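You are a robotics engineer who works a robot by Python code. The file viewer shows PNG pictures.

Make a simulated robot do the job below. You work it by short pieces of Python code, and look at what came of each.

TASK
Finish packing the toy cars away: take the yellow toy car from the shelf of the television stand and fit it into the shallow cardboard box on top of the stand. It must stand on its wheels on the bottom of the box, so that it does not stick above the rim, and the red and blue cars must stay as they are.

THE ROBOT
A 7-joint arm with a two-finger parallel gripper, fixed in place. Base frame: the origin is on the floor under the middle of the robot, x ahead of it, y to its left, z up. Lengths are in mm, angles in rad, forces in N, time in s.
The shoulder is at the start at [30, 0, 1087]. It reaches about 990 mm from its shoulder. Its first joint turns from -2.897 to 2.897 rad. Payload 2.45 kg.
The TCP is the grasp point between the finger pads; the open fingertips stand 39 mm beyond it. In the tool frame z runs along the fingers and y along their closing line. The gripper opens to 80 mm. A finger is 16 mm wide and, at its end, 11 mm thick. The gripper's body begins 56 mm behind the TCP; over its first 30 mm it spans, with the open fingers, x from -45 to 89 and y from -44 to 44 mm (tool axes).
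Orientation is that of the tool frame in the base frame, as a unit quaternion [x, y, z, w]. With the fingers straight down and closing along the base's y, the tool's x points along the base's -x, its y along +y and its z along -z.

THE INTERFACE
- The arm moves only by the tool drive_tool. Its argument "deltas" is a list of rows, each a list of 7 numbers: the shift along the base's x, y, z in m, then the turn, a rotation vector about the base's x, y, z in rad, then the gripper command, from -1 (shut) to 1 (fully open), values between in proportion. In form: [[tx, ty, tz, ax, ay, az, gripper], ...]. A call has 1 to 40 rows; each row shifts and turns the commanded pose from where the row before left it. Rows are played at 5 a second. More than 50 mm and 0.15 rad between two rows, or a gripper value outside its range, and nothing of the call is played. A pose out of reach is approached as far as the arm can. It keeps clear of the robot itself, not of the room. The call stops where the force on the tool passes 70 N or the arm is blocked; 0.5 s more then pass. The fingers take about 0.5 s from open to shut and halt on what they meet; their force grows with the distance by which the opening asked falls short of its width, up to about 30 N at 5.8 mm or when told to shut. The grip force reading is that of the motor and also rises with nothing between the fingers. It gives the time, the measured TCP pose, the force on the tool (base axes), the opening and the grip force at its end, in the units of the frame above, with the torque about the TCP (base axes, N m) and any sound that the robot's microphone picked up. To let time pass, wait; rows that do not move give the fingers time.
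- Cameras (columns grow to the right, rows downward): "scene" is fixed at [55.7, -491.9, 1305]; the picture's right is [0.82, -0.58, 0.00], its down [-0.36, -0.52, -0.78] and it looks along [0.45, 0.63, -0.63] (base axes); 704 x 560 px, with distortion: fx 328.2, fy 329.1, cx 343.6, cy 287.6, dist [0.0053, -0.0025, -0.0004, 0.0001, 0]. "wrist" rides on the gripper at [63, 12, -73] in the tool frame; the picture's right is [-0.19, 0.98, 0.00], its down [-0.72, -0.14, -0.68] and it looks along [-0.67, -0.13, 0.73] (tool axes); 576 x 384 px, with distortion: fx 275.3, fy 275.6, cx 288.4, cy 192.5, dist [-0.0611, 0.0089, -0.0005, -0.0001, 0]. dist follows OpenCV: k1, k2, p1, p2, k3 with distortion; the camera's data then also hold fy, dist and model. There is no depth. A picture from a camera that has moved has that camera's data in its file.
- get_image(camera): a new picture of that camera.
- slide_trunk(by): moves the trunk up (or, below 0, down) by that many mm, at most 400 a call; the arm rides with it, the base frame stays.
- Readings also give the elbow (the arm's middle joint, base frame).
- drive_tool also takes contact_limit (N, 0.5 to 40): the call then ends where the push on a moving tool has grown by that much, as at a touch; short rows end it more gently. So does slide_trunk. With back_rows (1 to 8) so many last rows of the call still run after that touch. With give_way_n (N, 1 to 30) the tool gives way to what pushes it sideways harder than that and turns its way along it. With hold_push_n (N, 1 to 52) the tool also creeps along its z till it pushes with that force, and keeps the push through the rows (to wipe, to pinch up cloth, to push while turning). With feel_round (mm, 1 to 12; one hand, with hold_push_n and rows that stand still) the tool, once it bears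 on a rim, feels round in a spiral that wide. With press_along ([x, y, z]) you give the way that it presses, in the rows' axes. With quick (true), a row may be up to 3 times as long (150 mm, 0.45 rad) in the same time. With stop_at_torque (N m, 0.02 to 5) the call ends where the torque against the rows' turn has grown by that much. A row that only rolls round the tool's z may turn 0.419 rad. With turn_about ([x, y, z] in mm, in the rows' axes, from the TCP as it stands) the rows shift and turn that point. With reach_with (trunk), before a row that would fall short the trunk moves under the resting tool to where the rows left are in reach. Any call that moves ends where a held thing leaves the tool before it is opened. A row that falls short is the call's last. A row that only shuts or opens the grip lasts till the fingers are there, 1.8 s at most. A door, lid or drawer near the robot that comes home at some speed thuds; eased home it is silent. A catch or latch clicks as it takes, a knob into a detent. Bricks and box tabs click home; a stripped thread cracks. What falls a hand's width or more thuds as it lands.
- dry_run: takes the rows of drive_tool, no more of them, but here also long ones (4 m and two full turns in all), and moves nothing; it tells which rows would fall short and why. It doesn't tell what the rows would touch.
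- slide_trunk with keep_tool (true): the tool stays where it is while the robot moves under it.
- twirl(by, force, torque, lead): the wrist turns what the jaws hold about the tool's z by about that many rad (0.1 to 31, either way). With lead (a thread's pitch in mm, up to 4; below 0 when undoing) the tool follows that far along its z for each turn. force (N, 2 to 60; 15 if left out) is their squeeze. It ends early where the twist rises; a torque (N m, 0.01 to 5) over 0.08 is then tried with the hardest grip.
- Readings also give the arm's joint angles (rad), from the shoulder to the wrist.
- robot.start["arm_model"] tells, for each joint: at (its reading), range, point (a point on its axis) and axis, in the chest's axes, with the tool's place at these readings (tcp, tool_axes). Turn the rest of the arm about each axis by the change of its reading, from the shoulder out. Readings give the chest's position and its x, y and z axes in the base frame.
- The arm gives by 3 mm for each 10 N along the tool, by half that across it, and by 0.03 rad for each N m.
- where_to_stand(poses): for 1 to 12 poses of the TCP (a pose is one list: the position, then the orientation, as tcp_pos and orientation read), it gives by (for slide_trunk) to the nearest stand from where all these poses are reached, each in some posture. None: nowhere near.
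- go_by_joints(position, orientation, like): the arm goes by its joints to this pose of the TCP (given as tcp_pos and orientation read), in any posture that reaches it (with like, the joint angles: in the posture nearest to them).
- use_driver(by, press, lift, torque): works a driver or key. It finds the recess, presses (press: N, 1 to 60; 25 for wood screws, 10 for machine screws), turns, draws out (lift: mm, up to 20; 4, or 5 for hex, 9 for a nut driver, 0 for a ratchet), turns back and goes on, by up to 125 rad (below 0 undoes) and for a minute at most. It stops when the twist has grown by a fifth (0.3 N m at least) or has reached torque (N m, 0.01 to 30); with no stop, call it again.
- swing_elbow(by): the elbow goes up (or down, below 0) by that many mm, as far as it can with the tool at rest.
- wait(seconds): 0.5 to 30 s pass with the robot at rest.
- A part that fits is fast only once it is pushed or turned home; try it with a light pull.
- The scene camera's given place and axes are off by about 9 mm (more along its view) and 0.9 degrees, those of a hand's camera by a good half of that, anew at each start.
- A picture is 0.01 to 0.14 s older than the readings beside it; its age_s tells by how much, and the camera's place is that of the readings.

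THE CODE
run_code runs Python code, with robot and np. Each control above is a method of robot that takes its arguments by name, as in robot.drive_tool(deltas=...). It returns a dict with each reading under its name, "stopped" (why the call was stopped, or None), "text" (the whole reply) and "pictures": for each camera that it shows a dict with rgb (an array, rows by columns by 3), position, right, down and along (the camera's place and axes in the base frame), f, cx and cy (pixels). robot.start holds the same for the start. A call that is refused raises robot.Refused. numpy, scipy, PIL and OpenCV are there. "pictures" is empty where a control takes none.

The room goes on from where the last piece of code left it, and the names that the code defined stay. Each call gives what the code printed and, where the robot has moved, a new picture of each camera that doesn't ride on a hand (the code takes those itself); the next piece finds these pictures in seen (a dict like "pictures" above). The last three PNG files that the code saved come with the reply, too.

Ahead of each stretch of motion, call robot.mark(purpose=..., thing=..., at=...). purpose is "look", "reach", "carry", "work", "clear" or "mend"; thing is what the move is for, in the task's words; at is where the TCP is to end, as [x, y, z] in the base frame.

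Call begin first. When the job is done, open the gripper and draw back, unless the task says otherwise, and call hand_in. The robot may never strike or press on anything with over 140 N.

Request:
begin()

```text
The code runs in /workdir/runs/start0.
time: 0.0
tcp_pos: [528.0, 246.7, 1037.5]
orientation: [0.0, 1.0, 0.001, 0.0]
wrist_force: [-0.6, -0.5, -0.4]
wrist_torque: [-0.02, -0.01, 0.0]
finger_gap: 79.8
finger_force: 0.0
joint angles: [-0.501, 0.497, -0.054, 1.691, 0.033, 0.955, 0.435]
elbow: [230.9, 109.8, 1421.2]
trunk travel left (down, up): [-116.0, 424.0]
chest position: [-0.1, 0.3, 1087.8]
chest axes: [[1.0, -0.0002, -0.0003], [0.0002, 1.0, -0.0001], [0.0003, 0.0001, 1.0]]
at 0 s; pictures: scene
```

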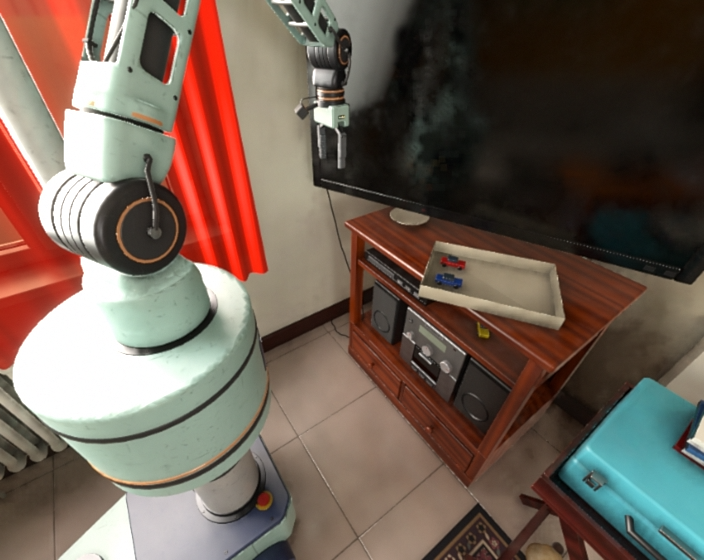

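```python
from PIL import Image
import cv2
print(robot.start.keys())
print(robot.start['arm_model'])
s=robot.get_image(camera='scene')['pictures']['scene']
w=robot.get_image(camera='wrist')['pictures']['wrist']
for p in (s,w):
    print({k:v for k,v in p.items() if k!='rgb'})
def crop(p,box,sc,name):
    im=Image.fromarray(p['rgb'] if isinstance(p,dict) else p).crop(box); im=im.resize((im.width*sc,im.height*sc),Image.BICUBIC); im.save(name)
crop(s,(400,220,600,380),6,'a.png')
crop(w,(0,0,576,384),2,'b.png')
crop(s,(460,305,510,355),16,'c.png')
```

```text
dict_keys(['stopped', 'text', 'time', 'tcp_pos', 'orientation', 'wrist_force', 'wrist_torque', 'finger_gap', 'finger_force', 'joint angles', 'elbow', 'trunk travel left (down, up)', 'chest position', 'chest axes', 'pictures', 'arm_model'])
{'at': [-0.50091, 0.49707, -0.05463, 1.6907, 0.03229, 0.95487, 0.43441], 'range': [[-2.86234, 2.86234], [-1.46608, 2.05949], [-2.56563, 2.56563], [0.03491, 2.56563], [-2.86234, 2.86234], [-2.00713, 2.00713], [-3.00197, 3.00197]], 'point': [[29.7, -0.1, -172.8], [29.7, -0.1, 0.3], [80.5, 27.7, 107.3], [230.7, 107.5, 338.1], [339.6, 159.4, 301.1], [528.1, 246.9, 154.1], [528.1, 246.9, 84.1]], 'axis': [[0.0003, 0.0001, -1.0], [-0.4802, 0.8771, -0.0001], [0.418, 0.2289, 0.8791], [-0.4374, 0.8989, -0.0261], [0.7405, 0.3436, -0.5775], [-0.4207, 0.9072, 0.0003], [0.0002, 0.0004, -1.0]], 'slides': [False, False, False, False, False, False, False], 'tcp': [528.1, 247.0, -49.6], 'tool_axes': [[-1.0, 0.0001, -0.0002], [0.0001, 1.0, 0.0004], [0.0002, 0.0004, -1.0]]}
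{'position': array([  55.7, -491.9, 1305. ]), 'right': array([ 0.8176, -0.5758,  0.    ]), 'down': array([-0.3638, -0.5166, -0.7751]), 'along': array([ 0.4463,  0.6337, -0.6318]), 'f': 328.2, 'cx': 343.6, 'cy': 287.6, 'fy': 329.1, 'dist': array([ 0.0053, -0.0025, -0.0004,  0.0001,  0.    ]), 'model': 'radial', 'age_s': 0.105}
{'position': array([ 465.5,  260.3, 1110.1]), 'right': array([1.924e-01, 9.813e-01, 4.000e-04]), 'down': array([ 0.7192, -0.1413,  0.6803]), 'along': array([ 0.6677, -0.1306, -0.733 ]), 'f': 275.3, 'cx': 288.4, 'cy': 192.5, 'fy': 275.6, 'dist': array([-0.0611,  0.0089, -0.0005, -0.0001,  0.    ]), 'model': 'radial', 'age_s': 0.127}
at 0 s; pictures: a.png, b.png, c.png
```

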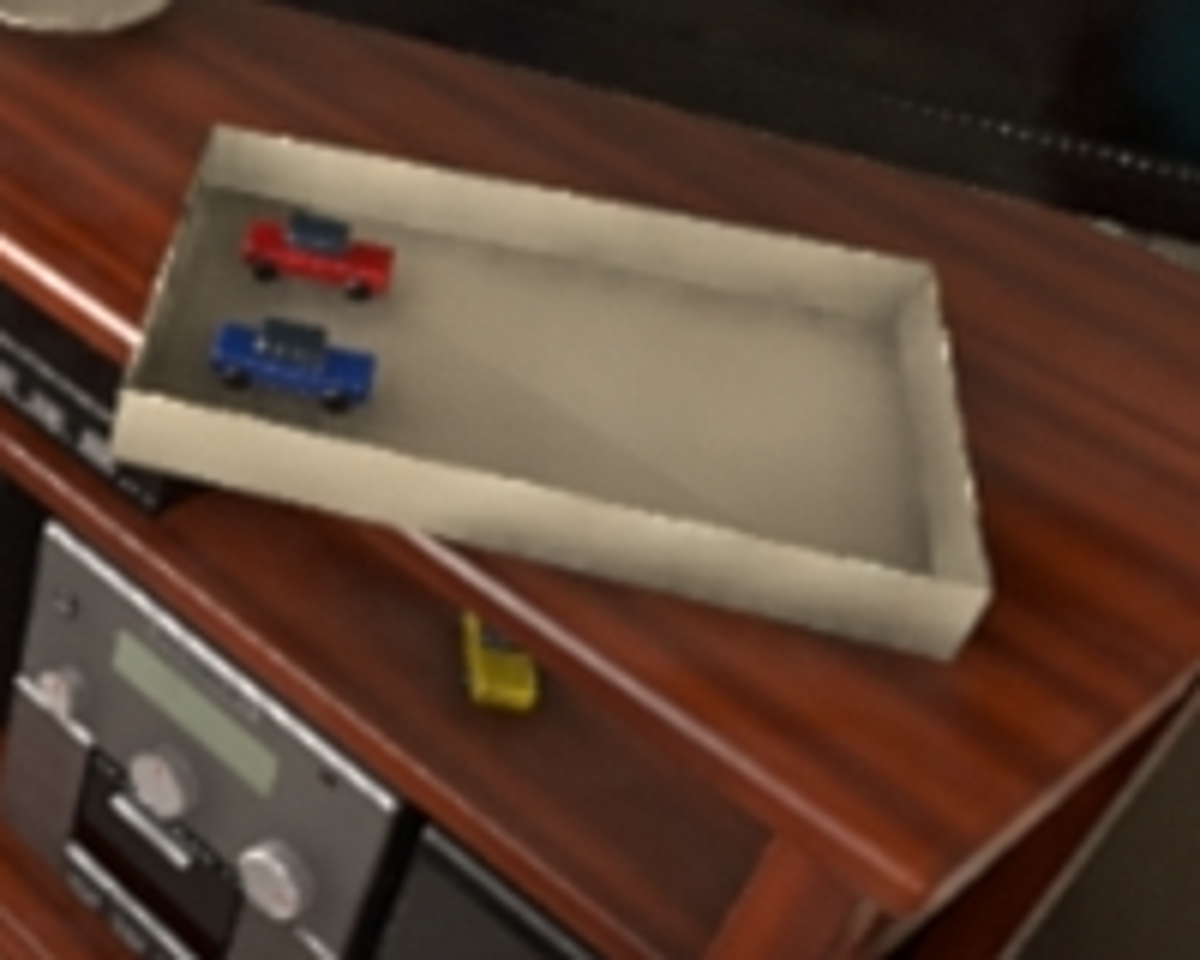

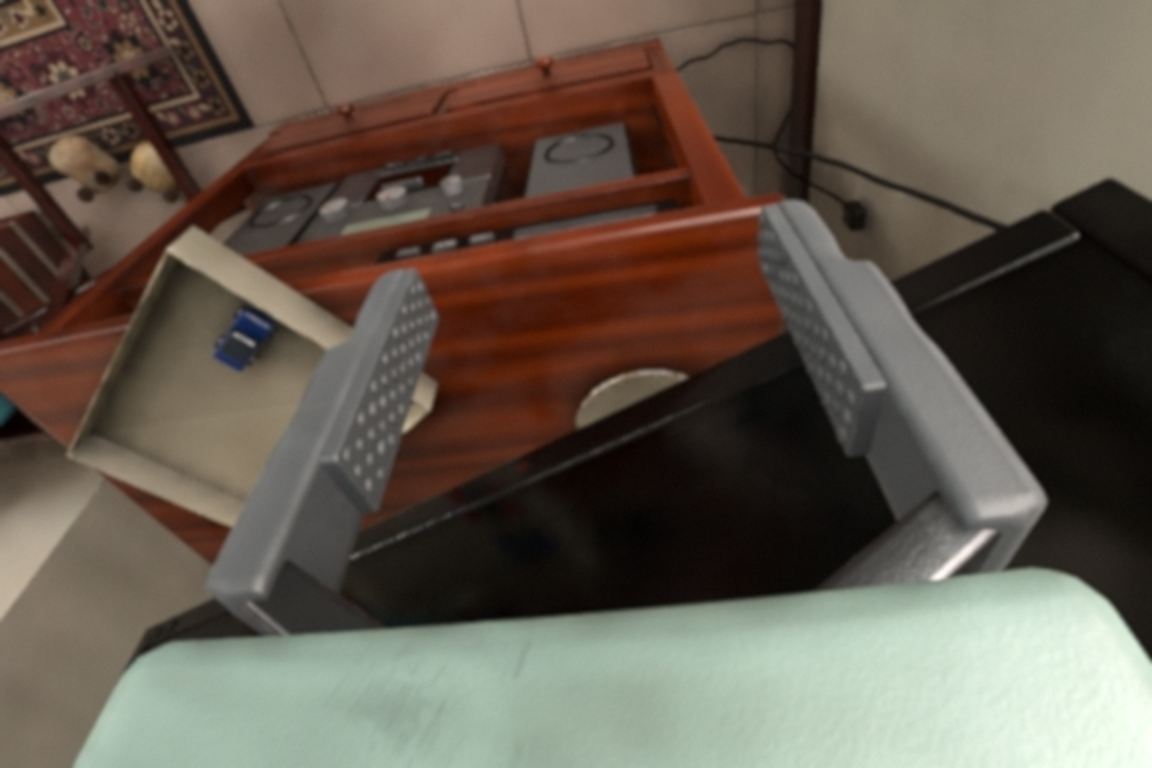

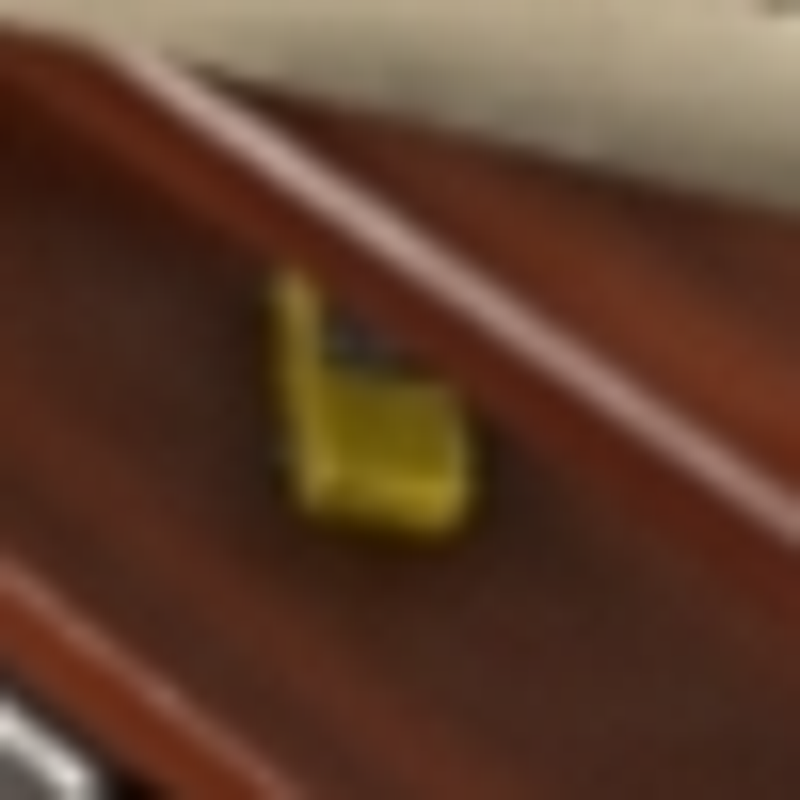

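```python
from scipy.spatial.transform import Rotation as Rot, Slerp
from PIL import ImageDraw
def K(p): return np.array([[p['f'],0,p['cx']],[0,p['fy'],p['cy']],[0,0,1.]])
def RC(p): return np.array([p['right'],p['down'],p['along']]).T
def ray(p,uv):
    n=cv2.undistortPoints(np.array([[uv]],float),K(p),np.array(p['dist']))[0,0]
    d=RC(p)@np.array([n[0],n[1],1]); return np.array(p['position'],float),d/np.linalg.norm(d)
def proj(p,X):
    X=np.atleast_2d(np.array(X,float)); c=(X-p['position'])@RC(p)
    return cv2.projectPoints(c,np.zeros(3),np.zeros(3),K(p),np.array(p['dist']))[0][:,0]
def onz(p,uv,z):
    o,d=ray(p,uv); return o+d*(z-o[2])/d[2]
def tri(*a):
    A=np.zeros((3,3));b=np.zeros(3);rs=[ray(p,uv) for p,uv in a]
    for o,d in rs:
        M=np.eye(3)-np.outer(d,d);A+=M;b+=M@o
    X=np.linalg.solve(A,b)
    return X.round(1),[round(float(np.linalg.norm(np.cross(X-o,d))),1) for o,d in rs]
def avg(cam,n=6):
    ps=[robot.get_image(camera=cam)['pictures'][cam] for i in range(n)]
    p=dict(ps[-1]); p['rgb']=np.mean([q['rgb'] for q in ps],0).round().astype(np.uint8); return p
def grid(p,box,sc,name,step=10,gam=1.0,pts=None):
    a=(255*(p['rgb']/255.)**gam).astype(np.uint8)
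    im=Image.fromarray(a).crop(box); im=im.resize((im.width*sc,im.height*sc),Image.BICUBIC)
    d=ImageDraw.Draw(im)
    for u in range(-(-box[0]//step)*step,box[2],step):
        x=(u-box[0]+.5)*sc; d.line([x,0,x,8],fill='white'); d.text((x+2,8),str(u),fill='white')
        for v in range(-(-box[1]//step)*step,box[3],step):
            y=(v-box[1]+.5)*sc; d.ellipse([x-1,y-1,x+1,y+1],fill='cyan')
    for v in range(-(-box[1]//step)*step,box[3],step):
        y=(v-box[1]+.5)*sc; d.text((0,y-4),str(v),fill='white')
    if pts is not None:
        for u,v in pts:
            x=(u-box[0]+.5)*sc;y=(v-box[1]+.5)*sc; d.ellipse([x-3,y-3,x+3,y+3],outline='magenta')
    im.save(name)
s0=avg('scene');w0=avg('wrist')
grid(s0,(330,190,660,500),4,'a.png',20,0.7)
grid(w0,(0,0,440,290),3,'b.png',20,0.7)
print(tri((s0,(419.8,284.7)),(w0,(84,124))))
print(tri((s0,(418.3,296.3)),(w0,(96,113))))
print(tri((s0,(564.7,317.8)),(w0,(34,227))))
print(tri((s0,(345,223)),(w0,(390,99))))
```

```text
(array([595.4, -61.3, 770.7]), [5.1, 5.1])
(array([595.9, -63.8, 733.5]), [4.1, 4.1])
(array([ 781.9, -339.8,  766.4]), [6.8, 6.8])
(array([659.3, 367. , 742.2]), [6.5, 6.5])
at 0 s; pictures: a.png, b.png
```

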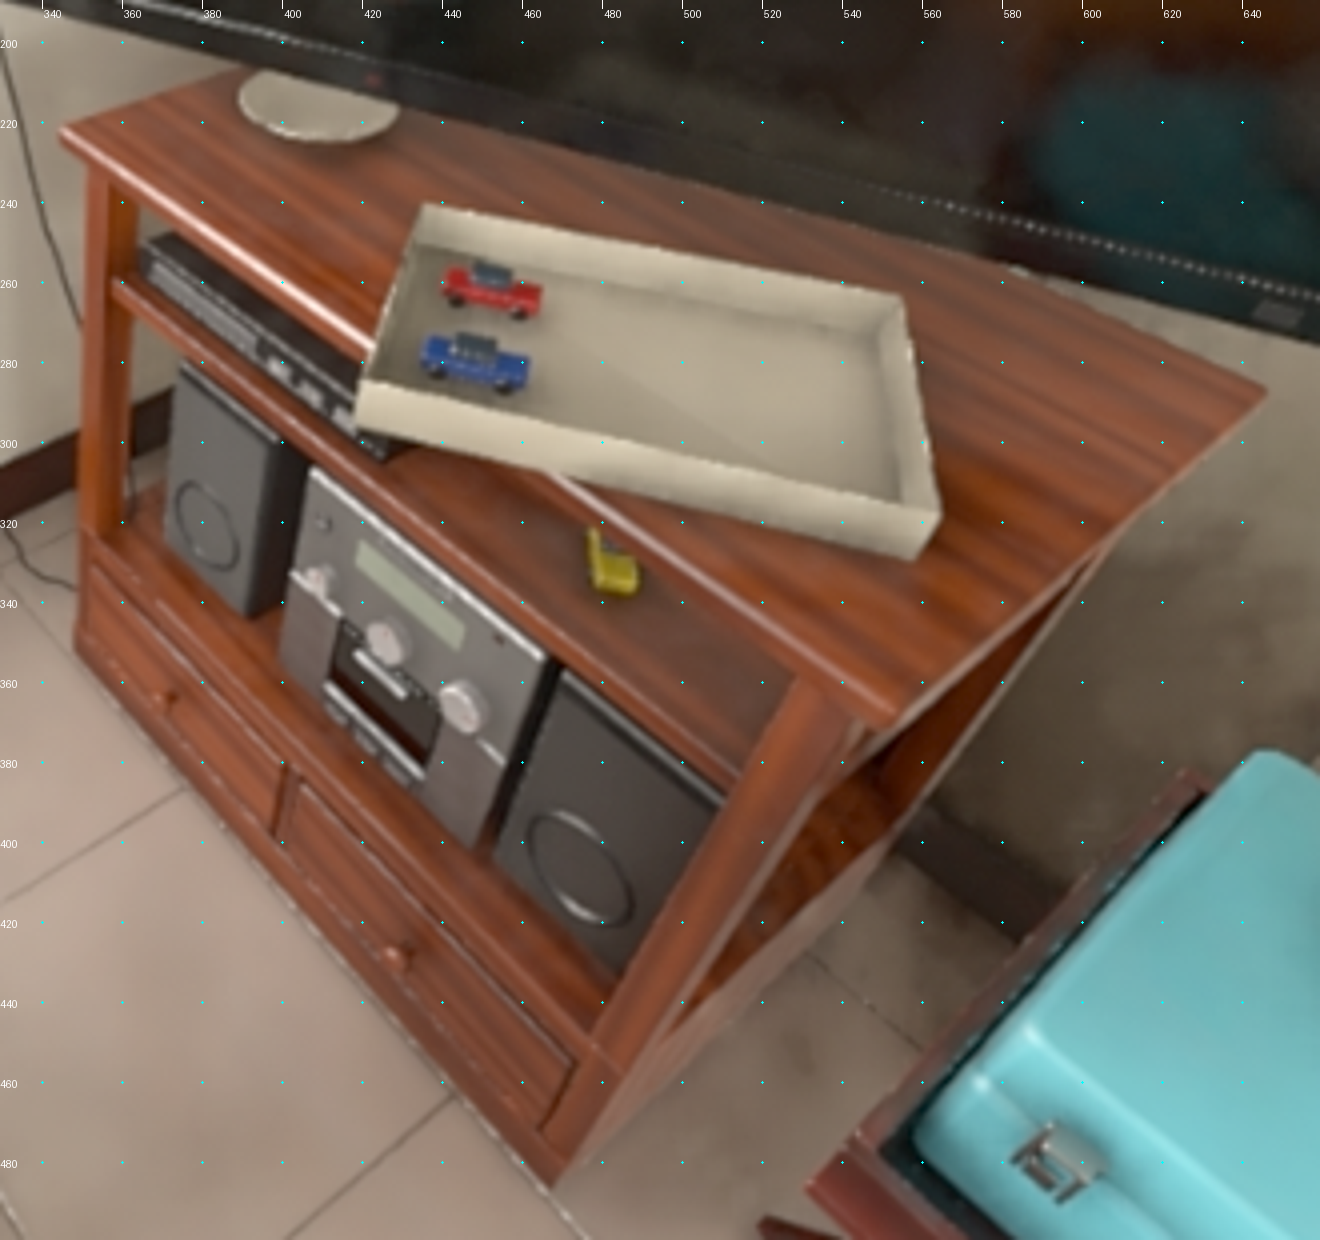

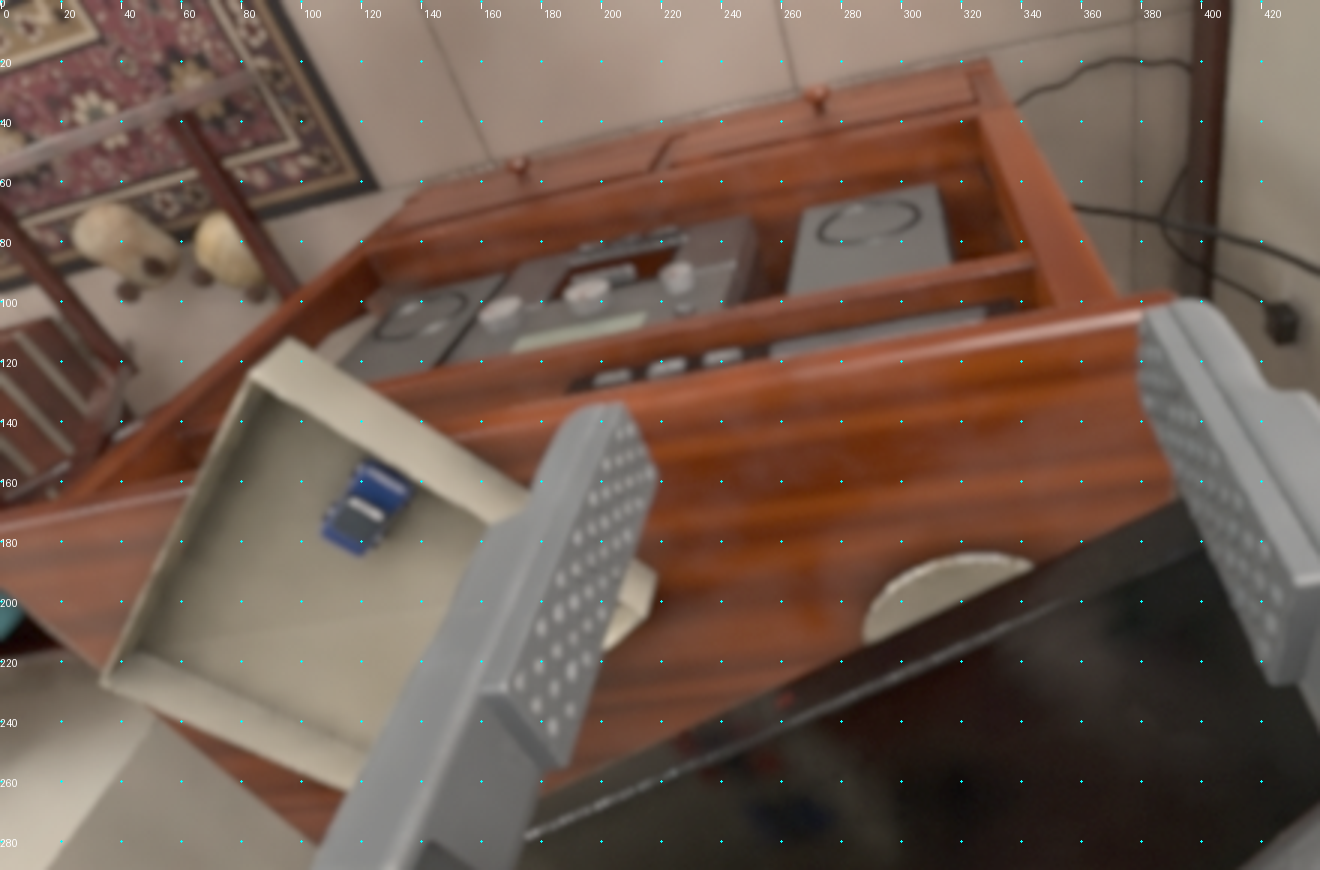

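```python
st=robot.start
def tool2base(st,pts): return np.array(st['tcp_pos'])+Rot.from_quat(st['orientation']).apply(pts)
tips=tool2base(st,[[sx*8,sy*yy,39] for sx in(-1,1) for sy in(-1,1) for yy in (40,51)])
grid(s0,(280,60,380,180),9,'a.png',10,0.8,pts=proj(s0,tips))
grid(s0,(335,210,435,320),10,'b.png',10,0.7)
grid(s0,(460,300,580,420),9,'c.png',10,0.7)
```

```text
at 0 s; pictures: a.png, b.png, c.png
```

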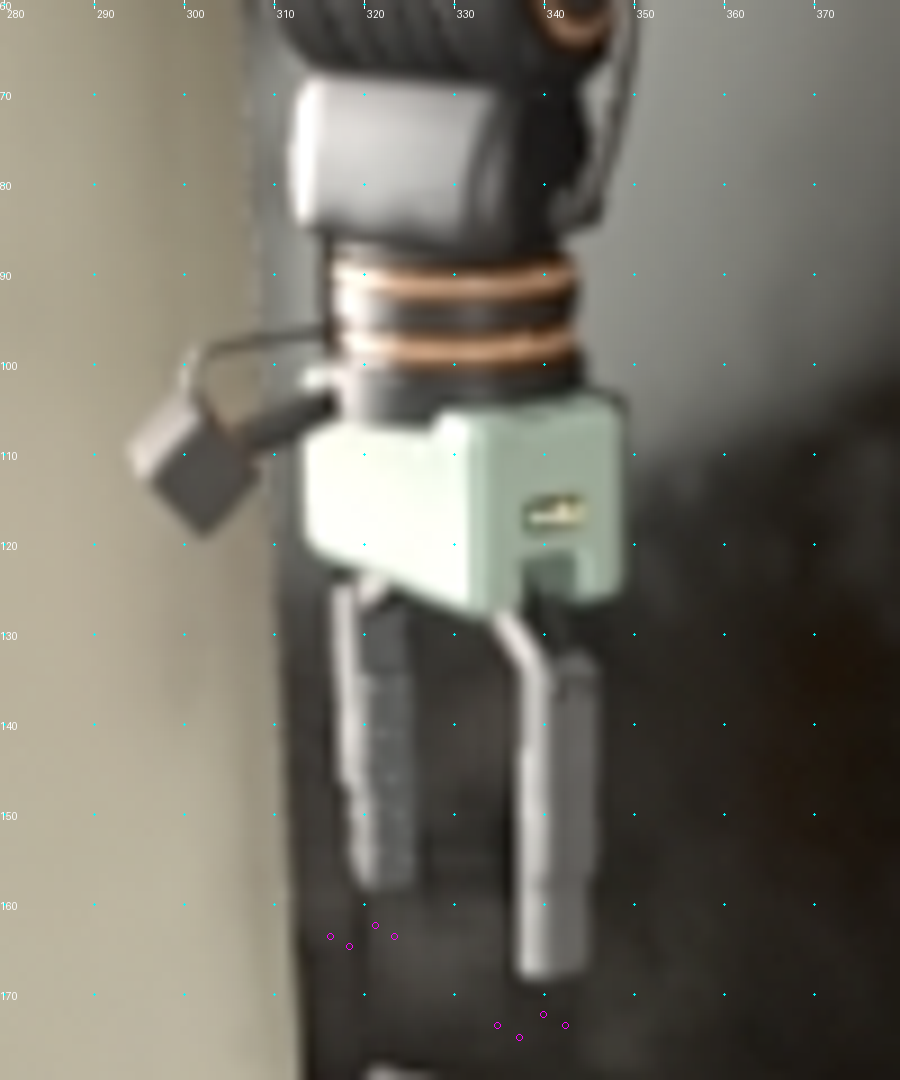

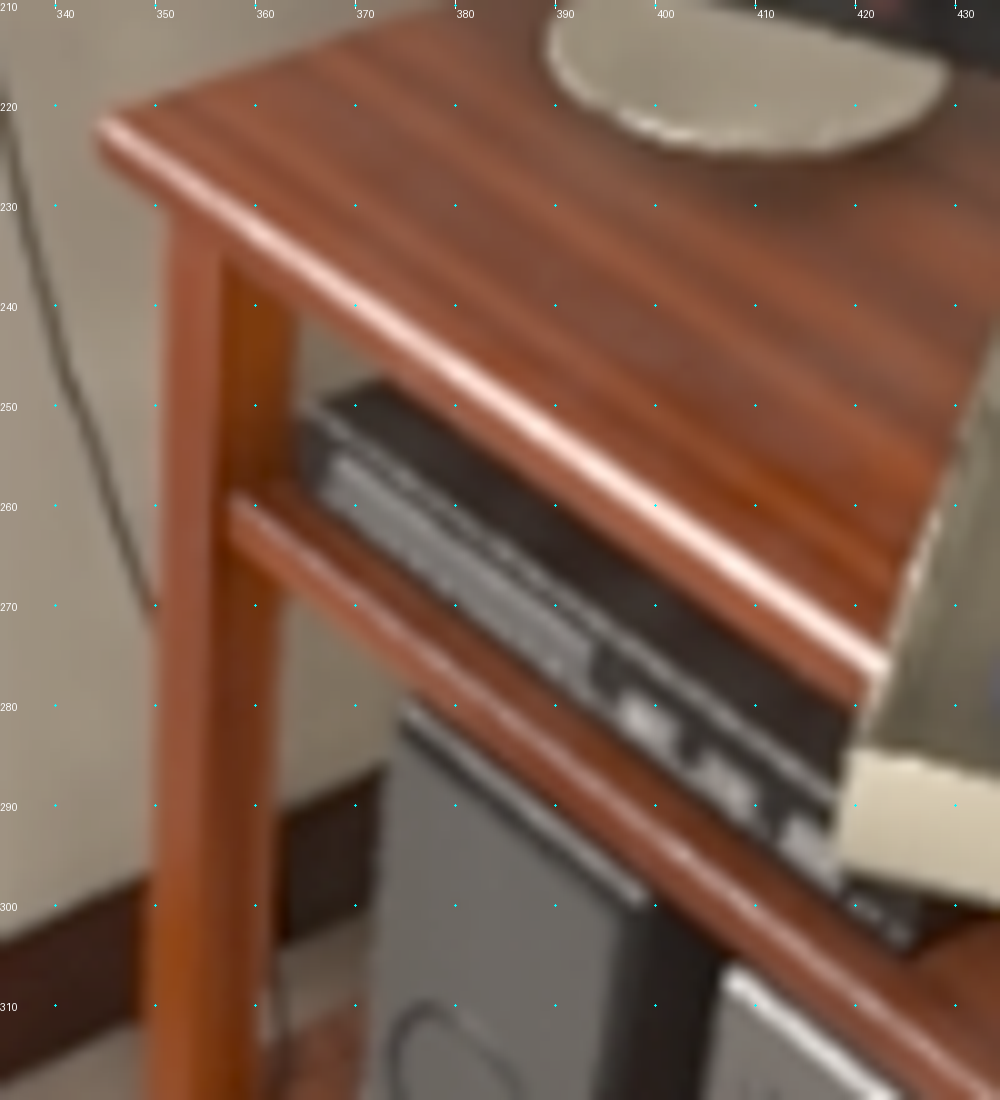

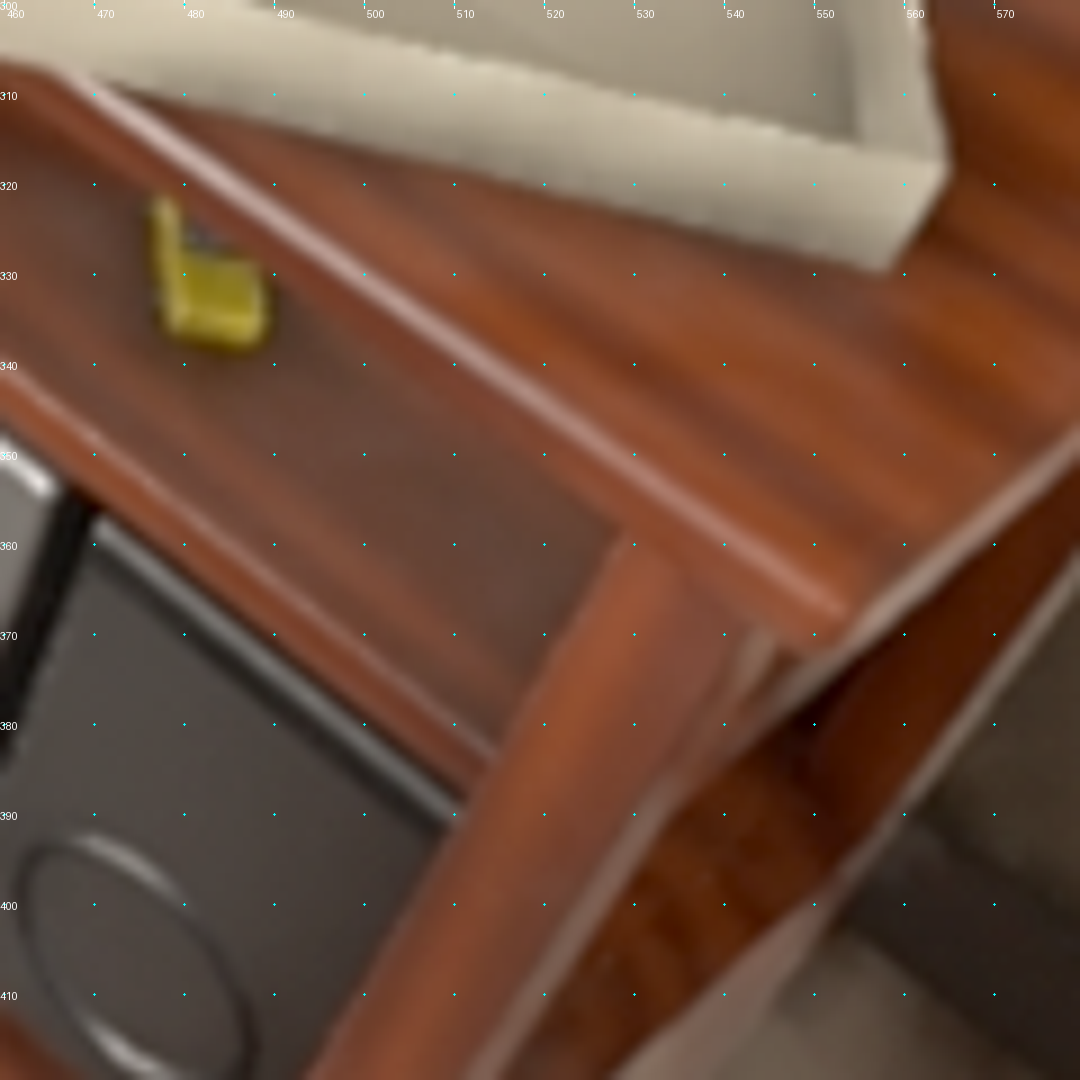

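```python
from scipy.optimize import least_squares
def corr(p,c):
    q=dict(p); R=RC(p); U,_,Vt=np.linalg.svd(R); R=U@Vt
    q['position']=np.array(p['position'])+R@c[:3]; R2=R@Rot.from_rotvec(c[3:6]).as_matrix()
    q['right'],q['down'],q['along']=R2.T; return q
views={'s0':s0,'w0':w0}
obs={
'knobL':{'s0':(370,363.5),'w0':(272,31.5)},
'knobR':{'s0':(428.3,428.5),'w0':(172,55)},
'bxA':{'s0':(419.6,284.4),'w0':(83.5,124)},
'bxAb':{'s0':(418.2,296.2),'w0':(96,112.3)},
'bxB':{'s0':(564.8,318),'w0':(33.5,227.5)},
'spk1':{'s0':(370.5,321.5),'w0':(311,61)},
'spk2':{'s0':(391,343.5),'w0':(267.5,69.5)},
'flL':{'s0':(348,351.5),'w0':(329,19.5)},
'flR':{'s0':(467.5,486),'w0':(139,62)},
'shL':{'s0':(357.8,259.3),'w0':(344,87.5)},
'k1':{'s0':(409,333.5),'w0':(225,91.5)},
'k2':{'s0':(425.5,349.5),'w0':(195,96)},
'k3':{'s0':(444.5,366),'w0':(167,103)},
'b1':{'s0':(399.3,282),'w0':(240.5,118)},
'b2':{'s0':(407,288),'w0':(222,121.5)},
'topLb':{'s0':(344.3,225),'w0':(390,96.5)},
}
known=[('s0',tool2base(st,[0,-51,39]),(342.2,168.2)),('s0',tool2base(st,[0,40,39]),(323,158.2))]
zc={'flL':0,'flR':0}
def BA():
    names=list(obs)
    X0=np.array([tri(*[(views[v],uv) for v,uv in obs[n].items()])[0] for n in names])
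    def f(x):
        V={k:corr(p,x[:6] if k[0]=='s' else x[6:12]) for k,p in views.items()}
        r=[x[:3]/7,x[3:6]/0.011,x[6:9]/3.5,x[9:12]/0.006]
        for n,X in zip(names,x[12:].reshape(-1,3)):
            for v,uv in obs[n].items(): r.append((proj(V[v],X)[0]-uv)/0.8)
            if n in zc: r.append([(X[2]-zc[n])/3])
        for v,X,uv in known: r.append((proj(V[v],X)[0]-uv)/(0.7 if v[0]=='s' else 2))
        return np.concatenate(r)
    o=least_squares(f,np.r_[np.zeros(12),X0.ravel()],x_scale='jac',loss='soft_l1')
    x=o.x
    V={k:corr(p,x[:6] if k[0]=='s' else x[6:12]) for k,p in views.items()}
    P=dict(zip(names,x[12:].reshape(-1,3)))
    print('scene',x[:3].round(1),np.degrees(x[3:6]).round(2),'wrist',x[6:9].round(1),np.degrees(x[9:12]).round(2),'cost',o.cost)
    for n in names: print(n,P[n].round(1),[ (proj(V[v],P[n])[0]-uv).round(1).tolist() for v,uv in obs[n].items()])
    for v,X,uv in known: print('known',v,(proj(V[v],X)[0]-uv).round(1))
    return x[:6],x[6:12],V,P
cs,cw,V,P=BA()
grid(w0,(100,80,540,330),3,'a.png',20,0.8,pts=proj(V['w0'],tips))
```

```text
scene [-2.6  6.   2.3] [-0.5  -0.11 -0.34] wrist [ 0.8  0.6 -1.8] [ 0.1  -0.01 -0.02] cost 2.683765500871784
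knobL [658.6 170.  132.5] [[0.0, -0.0], [0.0, -0.0]]
knobR [ 659.2 -179.4  124.8] [[0.5, -0.2], [0.1, -0.5]]
bxA [592.1 -64.9 763.7] [[0.1, -0.1], [0.0, -0.1]]
bxAb [592.8 -67.5 725. ] [[0.2, -0.1], [0.0, -0.1]]
bxB [ 779.6 -342.6  761.8] [[-0.3, 0.4], [-0.0, 0.5]]
spk1 [734.1 276.5 257.7] [[-0.5, 0.1], [-0.1, 0.3]]
spk2 [739.7 141.4 237. ] [[-0.3, 0.1], [-0.0, 0.2]]
flL [6.845e+02 3.648e+02 1.000e-01] [[0.5, -0.0], [0.1, -0.2]]
flR [ 680.9 -376.     0. ] [[0.0, -0.0], [0.0, -0.0]]
shL [694.4 327.9 577.7] [[0.3, -0.1], [0.0, -0.1]]
k1 [719.8  40.7 402.8] [[0.1, -0.1], [0.0, -0.1]]
k2 [717.  -44.7 398.7] [[-0.1, 0.1], [-0.0, 0.1]]
k3 [ 720.  -130.   396.8] [[0.0, -0.0], [0.0, -0.0]]
b1 [708.3 114.1 600.1] [[-0.1, 0.1], [-0.0, 0.1]]
b2 [707.5  74.9 601.3] [[0.1, -0.0], [0.0, -0.0]]
topLb [664.4 379.5 710.3] [[-0.2, 0.1], [-0.0, 0.1]]
known s0 [-0.2  0. ]
known s0 [ 0.  -0.1]
at 0 s; pictures: a.png
```

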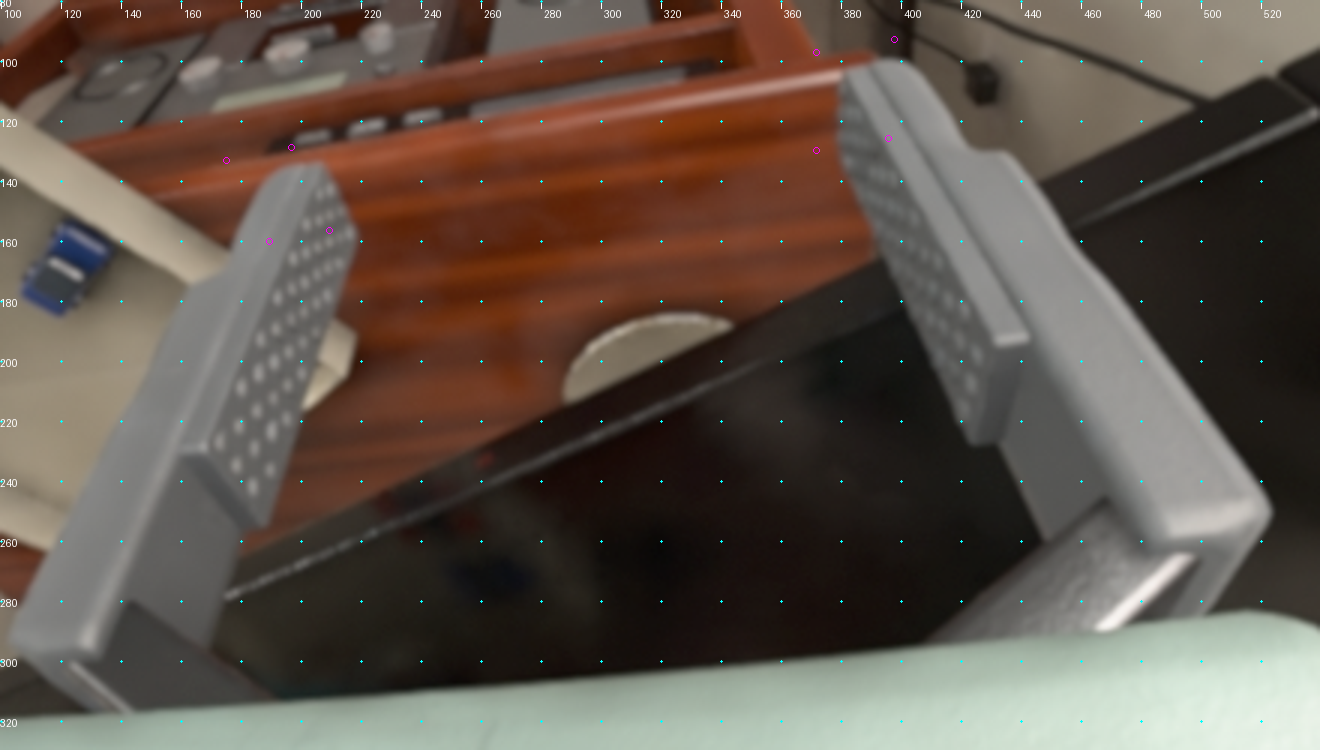

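```python
known+= [('w0',tool2base(st,[8,-40,39]),(207,133.5)),('w0',tool2base(st,[-8,-40,39]),(219,158)),('w0',tool2base(st,[8,40,39]),(380,102)),('w0',tool2base(st,[-8,40,39]),(379,133))]
cs,cw,V,P=BA()
S=V['s0'];W=V['w0']
def onx(p,uv,x):
    o,d=ray(p,uv); return o+d*(x-o[0])/d[0]
zt=P['bxAb'][2]
for n,uv in dict(TL=(344.3,221),TR=(555,367.5),BR=(646,287),mid=(423,275),bB=(558,329.5)).items(): print(n,onz(S,uv,zt).round())
for n,uv in dict(A=(419.6,284.4),B=(564.8,318),C=(555,263.5),D=(435.5,240.3)).items(): print(n,onz(S,uv,P['bxA'][2]).round())
zs=P['shL'][2]
for n,uv in dict(s1=(403,295),s2=(470,348.5),s3=(514,383.5),dvd=(425,305)).items(): print(n,onz(S,uv,zs).round())
for n,uv in dict(c1=(479.3,334.5),c2=(488.5,335),c3=(477.5,322),c4=(488,329)).items(): print(n,onz(S,uv,zs+18).round())
for n,uv in dict(b1=(435,277),b2=(461.5,283),r1=(440,260),r2=(465,265)).items(): print(n,onz(S,uv,zt+18).round())
print('tv',tri((S,(313.5,184)),(W,(555,89))),tri((S,(321,179)),(W,(539,117))),tri((S,(422.5,209)),(W,(261,233))))
grid(s0,(425,245,475,295),20,'a.png',10,0.8)
grid(s0,(465,310,500,345),28,'b.png',5,0.7)
grid(w0,(90,140,150,200),16,'c.png',10,0.7)
```

```text
scene [-3.3  4.9  0.1] [-0.63 -0.09 -0.26] wrist [-3.5 -0.5 -4. ] [ 0.11  0.01 -0.01] cost 4.0675053465739275
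knobL [655.3 166.7 133.9] [[0.0, -0.0], [0.0, -0.0]]
knobR [ 655.8 -182.4  126.3] [[0.6, -0.2], [0.1, -0.5]]
bxA [588.7 -67.6 765.6] [[0.0, -0.0], [0.0, -0.0]]
bxAb [589.4 -70.2 726.9] [[0.1, -0.1], [0.0, -0.1]]
bxB [ 775.9 -344.8  763.4] [[-0.3, 0.4], [-0.0, 0.6]]
spk1 [730.9 273.1 258.9] [[-0.5, 0.1], [-0.1, 0.3]]
spk2 [736.3 138.1 238.3] [[-0.3, 0.1], [-0.0, 0.2]]
flL [6.815e+02 3.616e+02 1.000e-01] [[0.5, -0.0], [0.1, -0.2]]
flR [ 6.777e+02 -3.790e+02  3.000e-01] [[0.1, 0.0], [0.1, -0.1]]
shL [691.1 324.3 579. ] [[0.2, -0.1], [0.0, -0.1]]
k1 [716.4  37.5 404.5] [[0.1, -0.1], [0.0, -0.1]]
k2 [713.5 -47.7 400.5] [[-0.1, 0.0], [-0.0, 0.1]]
k3 [ 716.4 -132.8  398.7] [[0.0, -0.0], [0.0, -0.0]]
b1 [704.8 110.8 601.8] [[-0.1, 0.1], [-0.0, 0.1]]
b2 [704.   71.6 603. ] [[0.0, -0.0], [0.0, -0.0]]
topLb [661.2 375.9 711.4] [[-0.3, 0.1], [-0.0, 0.1]]
known s0 [-0.1 -0.1]
known s0 [ 0.1 -0.2]
known w0 [-0.1 -1.3]
known w0 [-0.2  1.2]
known w0 [-0.3 -0.4]
known w0 [0.  0.1]
TL [663. 377. 727.]
TR [ 664. -400.  727.]
BR [1129. -399.  727.]
mid [666. -12. 727.]
bB [ 776. -345.  727.]
A [589. -68. 766.]
B [ 775. -345.  766.]
C [ 966. -217.  766.]
D [783.  58. 766.]
s1 [690.  72. 579.]
s2 [ 688. -205.  579.]
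s3 [ 687. -343.  579.]
dvd [715.  -5. 579.]
c1 [ 736. -194.  597.]
c2 [ 756. -210.  597.]
c3 [ 773. -159.  597.]
c4 [ 774. -195.  597.]
b1 [667. -52. 745.]
b2 [ 706. -111.  745.]
r1 [740.  -4. 745.]
r2 [780. -63. 745.]
tv (array([631.3, 531.4, 819. ]), [1.0, 1.0]) (array([649.6, 505.9, 841.8]), [0.5, 0.5]) (array([800.5, 145.6, 828.6]), [0.8, 0.8])
at 0 s; pictures: a.png, b.png, c.png
```

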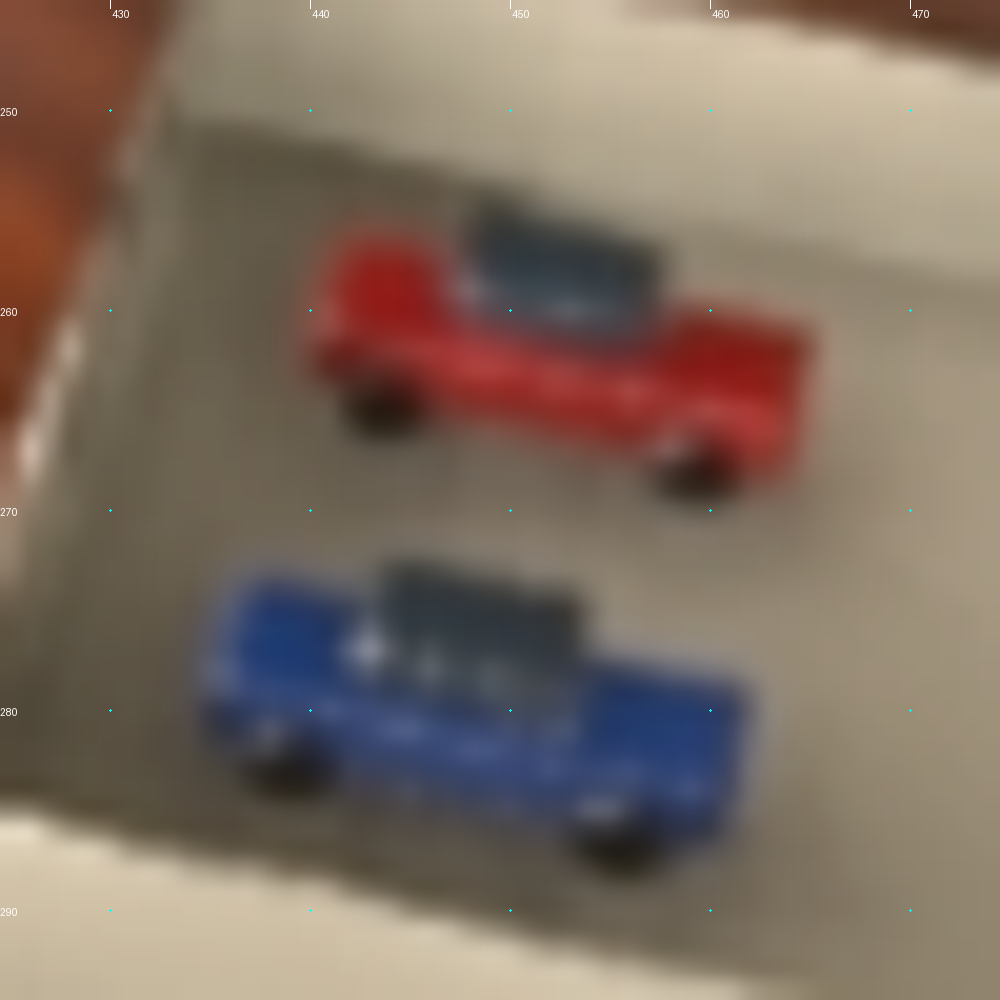

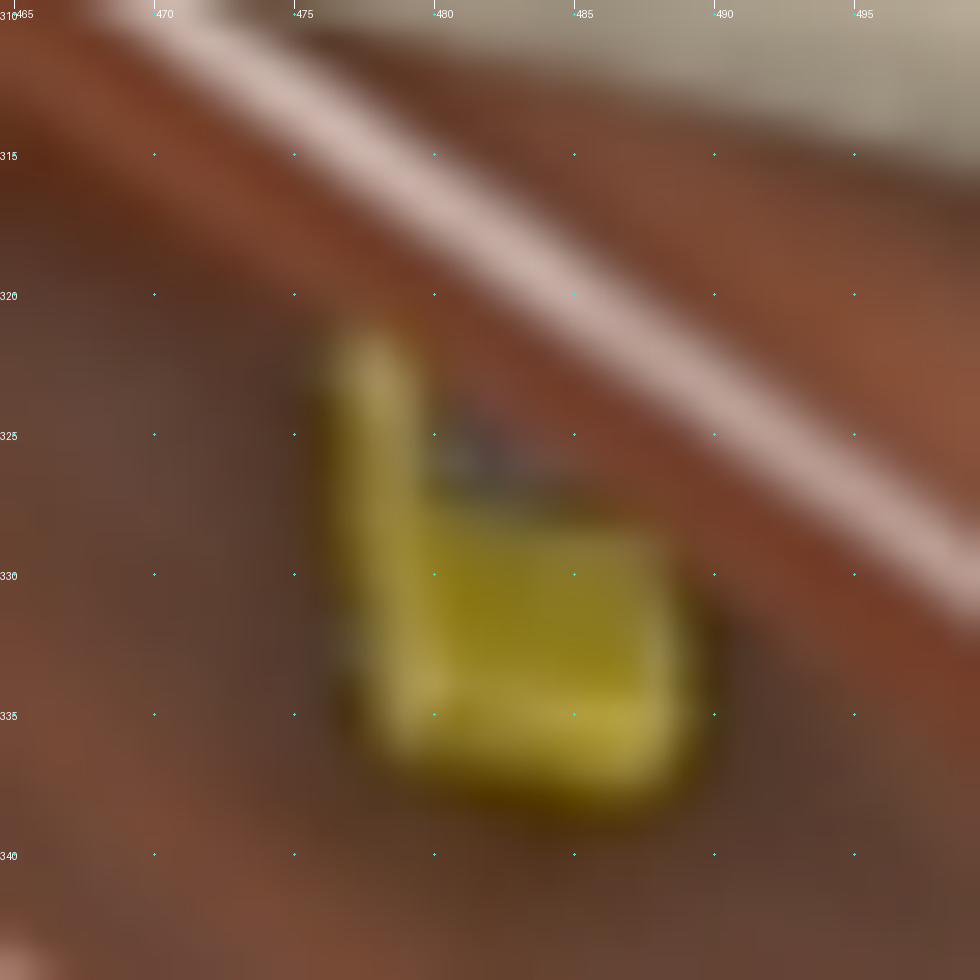

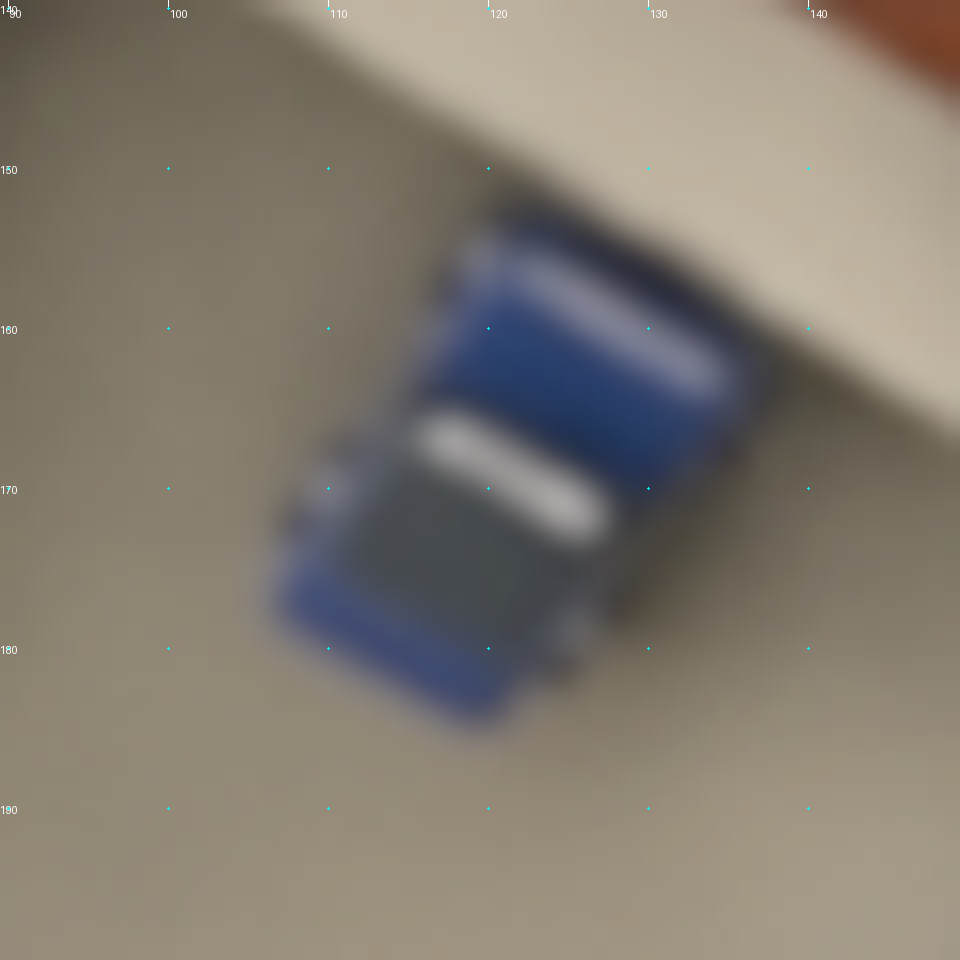

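```python
print('case',tri((S,(646,378)),(W,(6,203))))
for z in (450,550,650,750):
    print(z,[onz(S,uv,z).round().tolist() for uv in [(531,486),(626,382),(646,378),(585,447),(558,472)]])
def Rt(psi,th,roll=0):
    psi,th=np.radians([psi,th])
    z=np.array([np.cos(th)*np.cos(psi),np.cos(th)*np.sin(psi),-np.sin(th)]); y=np.array([-np.sin(psi),np.cos(psi),0]); x=np.cross(y,z)
    return Rot.from_matrix(np.array([x,y,z]).T)*Rot.from_rotvec([0,0,np.radians(roll)])
def tcp_from_tip(tip,R): return np.array(tip,float)-R.apply([0,0,39])
Rg=Rt(42,22); pg=tcp_from_tip([764,-185,590],Rg)
Rp=Rt(42,30); pp=tcp_from_tip([650,-270,650],Rp)
Rb=Rt(-12,37); pb=tcp_from_tip([870,-200,742],Rb)
r=robot.where_to_stand(poses=[list(map(float,np.r_[p,R.as_quat()])) for p,R in ((pg,Rg),(pp,Rp),(pb,Rb))]); print(r['text'])
R0=Rot.from_quat(st['orientation']);p0=np.array(st['tcp_pos'])
def row(pa,Ra,pb,Rb,g): return [float(v) for v in np.r_[(pb-pa)/1000,(Rb*Ra.inv()).as_rotvec(),g]]
for dz in (0,110):
    o=np.array([0,0,dz])
    print(robot.dry_run(deltas=[row(p0,R0,pp+o,Rp,1),row(pp,Rp,pg,Rg,1)])['text'])
grid(s0,(480,340,704,560),4,'a.png',20,0.8)
```

```text
case (array([ 788.9, -514.2,  689.7]), [31.9, 31.9])
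450 [[583.0, -503.0, 450.0], [1083.0, -505.0, 450.0], [1149.0, -534.0, 450.0], [781.0, -531.0, 450.0], [666.0, -523.0, 450.0]]
550 [[521.0, -502.0, 550.0], [962.0, -504.0, 550.0], [1020.0, -529.0, 550.0], [696.0, -526.0, 550.0], [594.0, -519.0, 550.0]]
650 [[458.0, -501.0, 650.0], [841.0, -502.0, 650.0], [891.0, -524.0, 650.0], [610.0, -522.0, 650.0], [521.0, -516.0, 650.0]]
750 [[396.0, -499.0, 750.0], [719.0, -501.0, 750.0], [762.0, -519.0, 750.0], [524.0, -517.0, 750.0], [449.0, -512.0, 750.0]]
by: -100.0
every row is in reach
every row is in reach
at 0 s; pictures: scene, a.png
```

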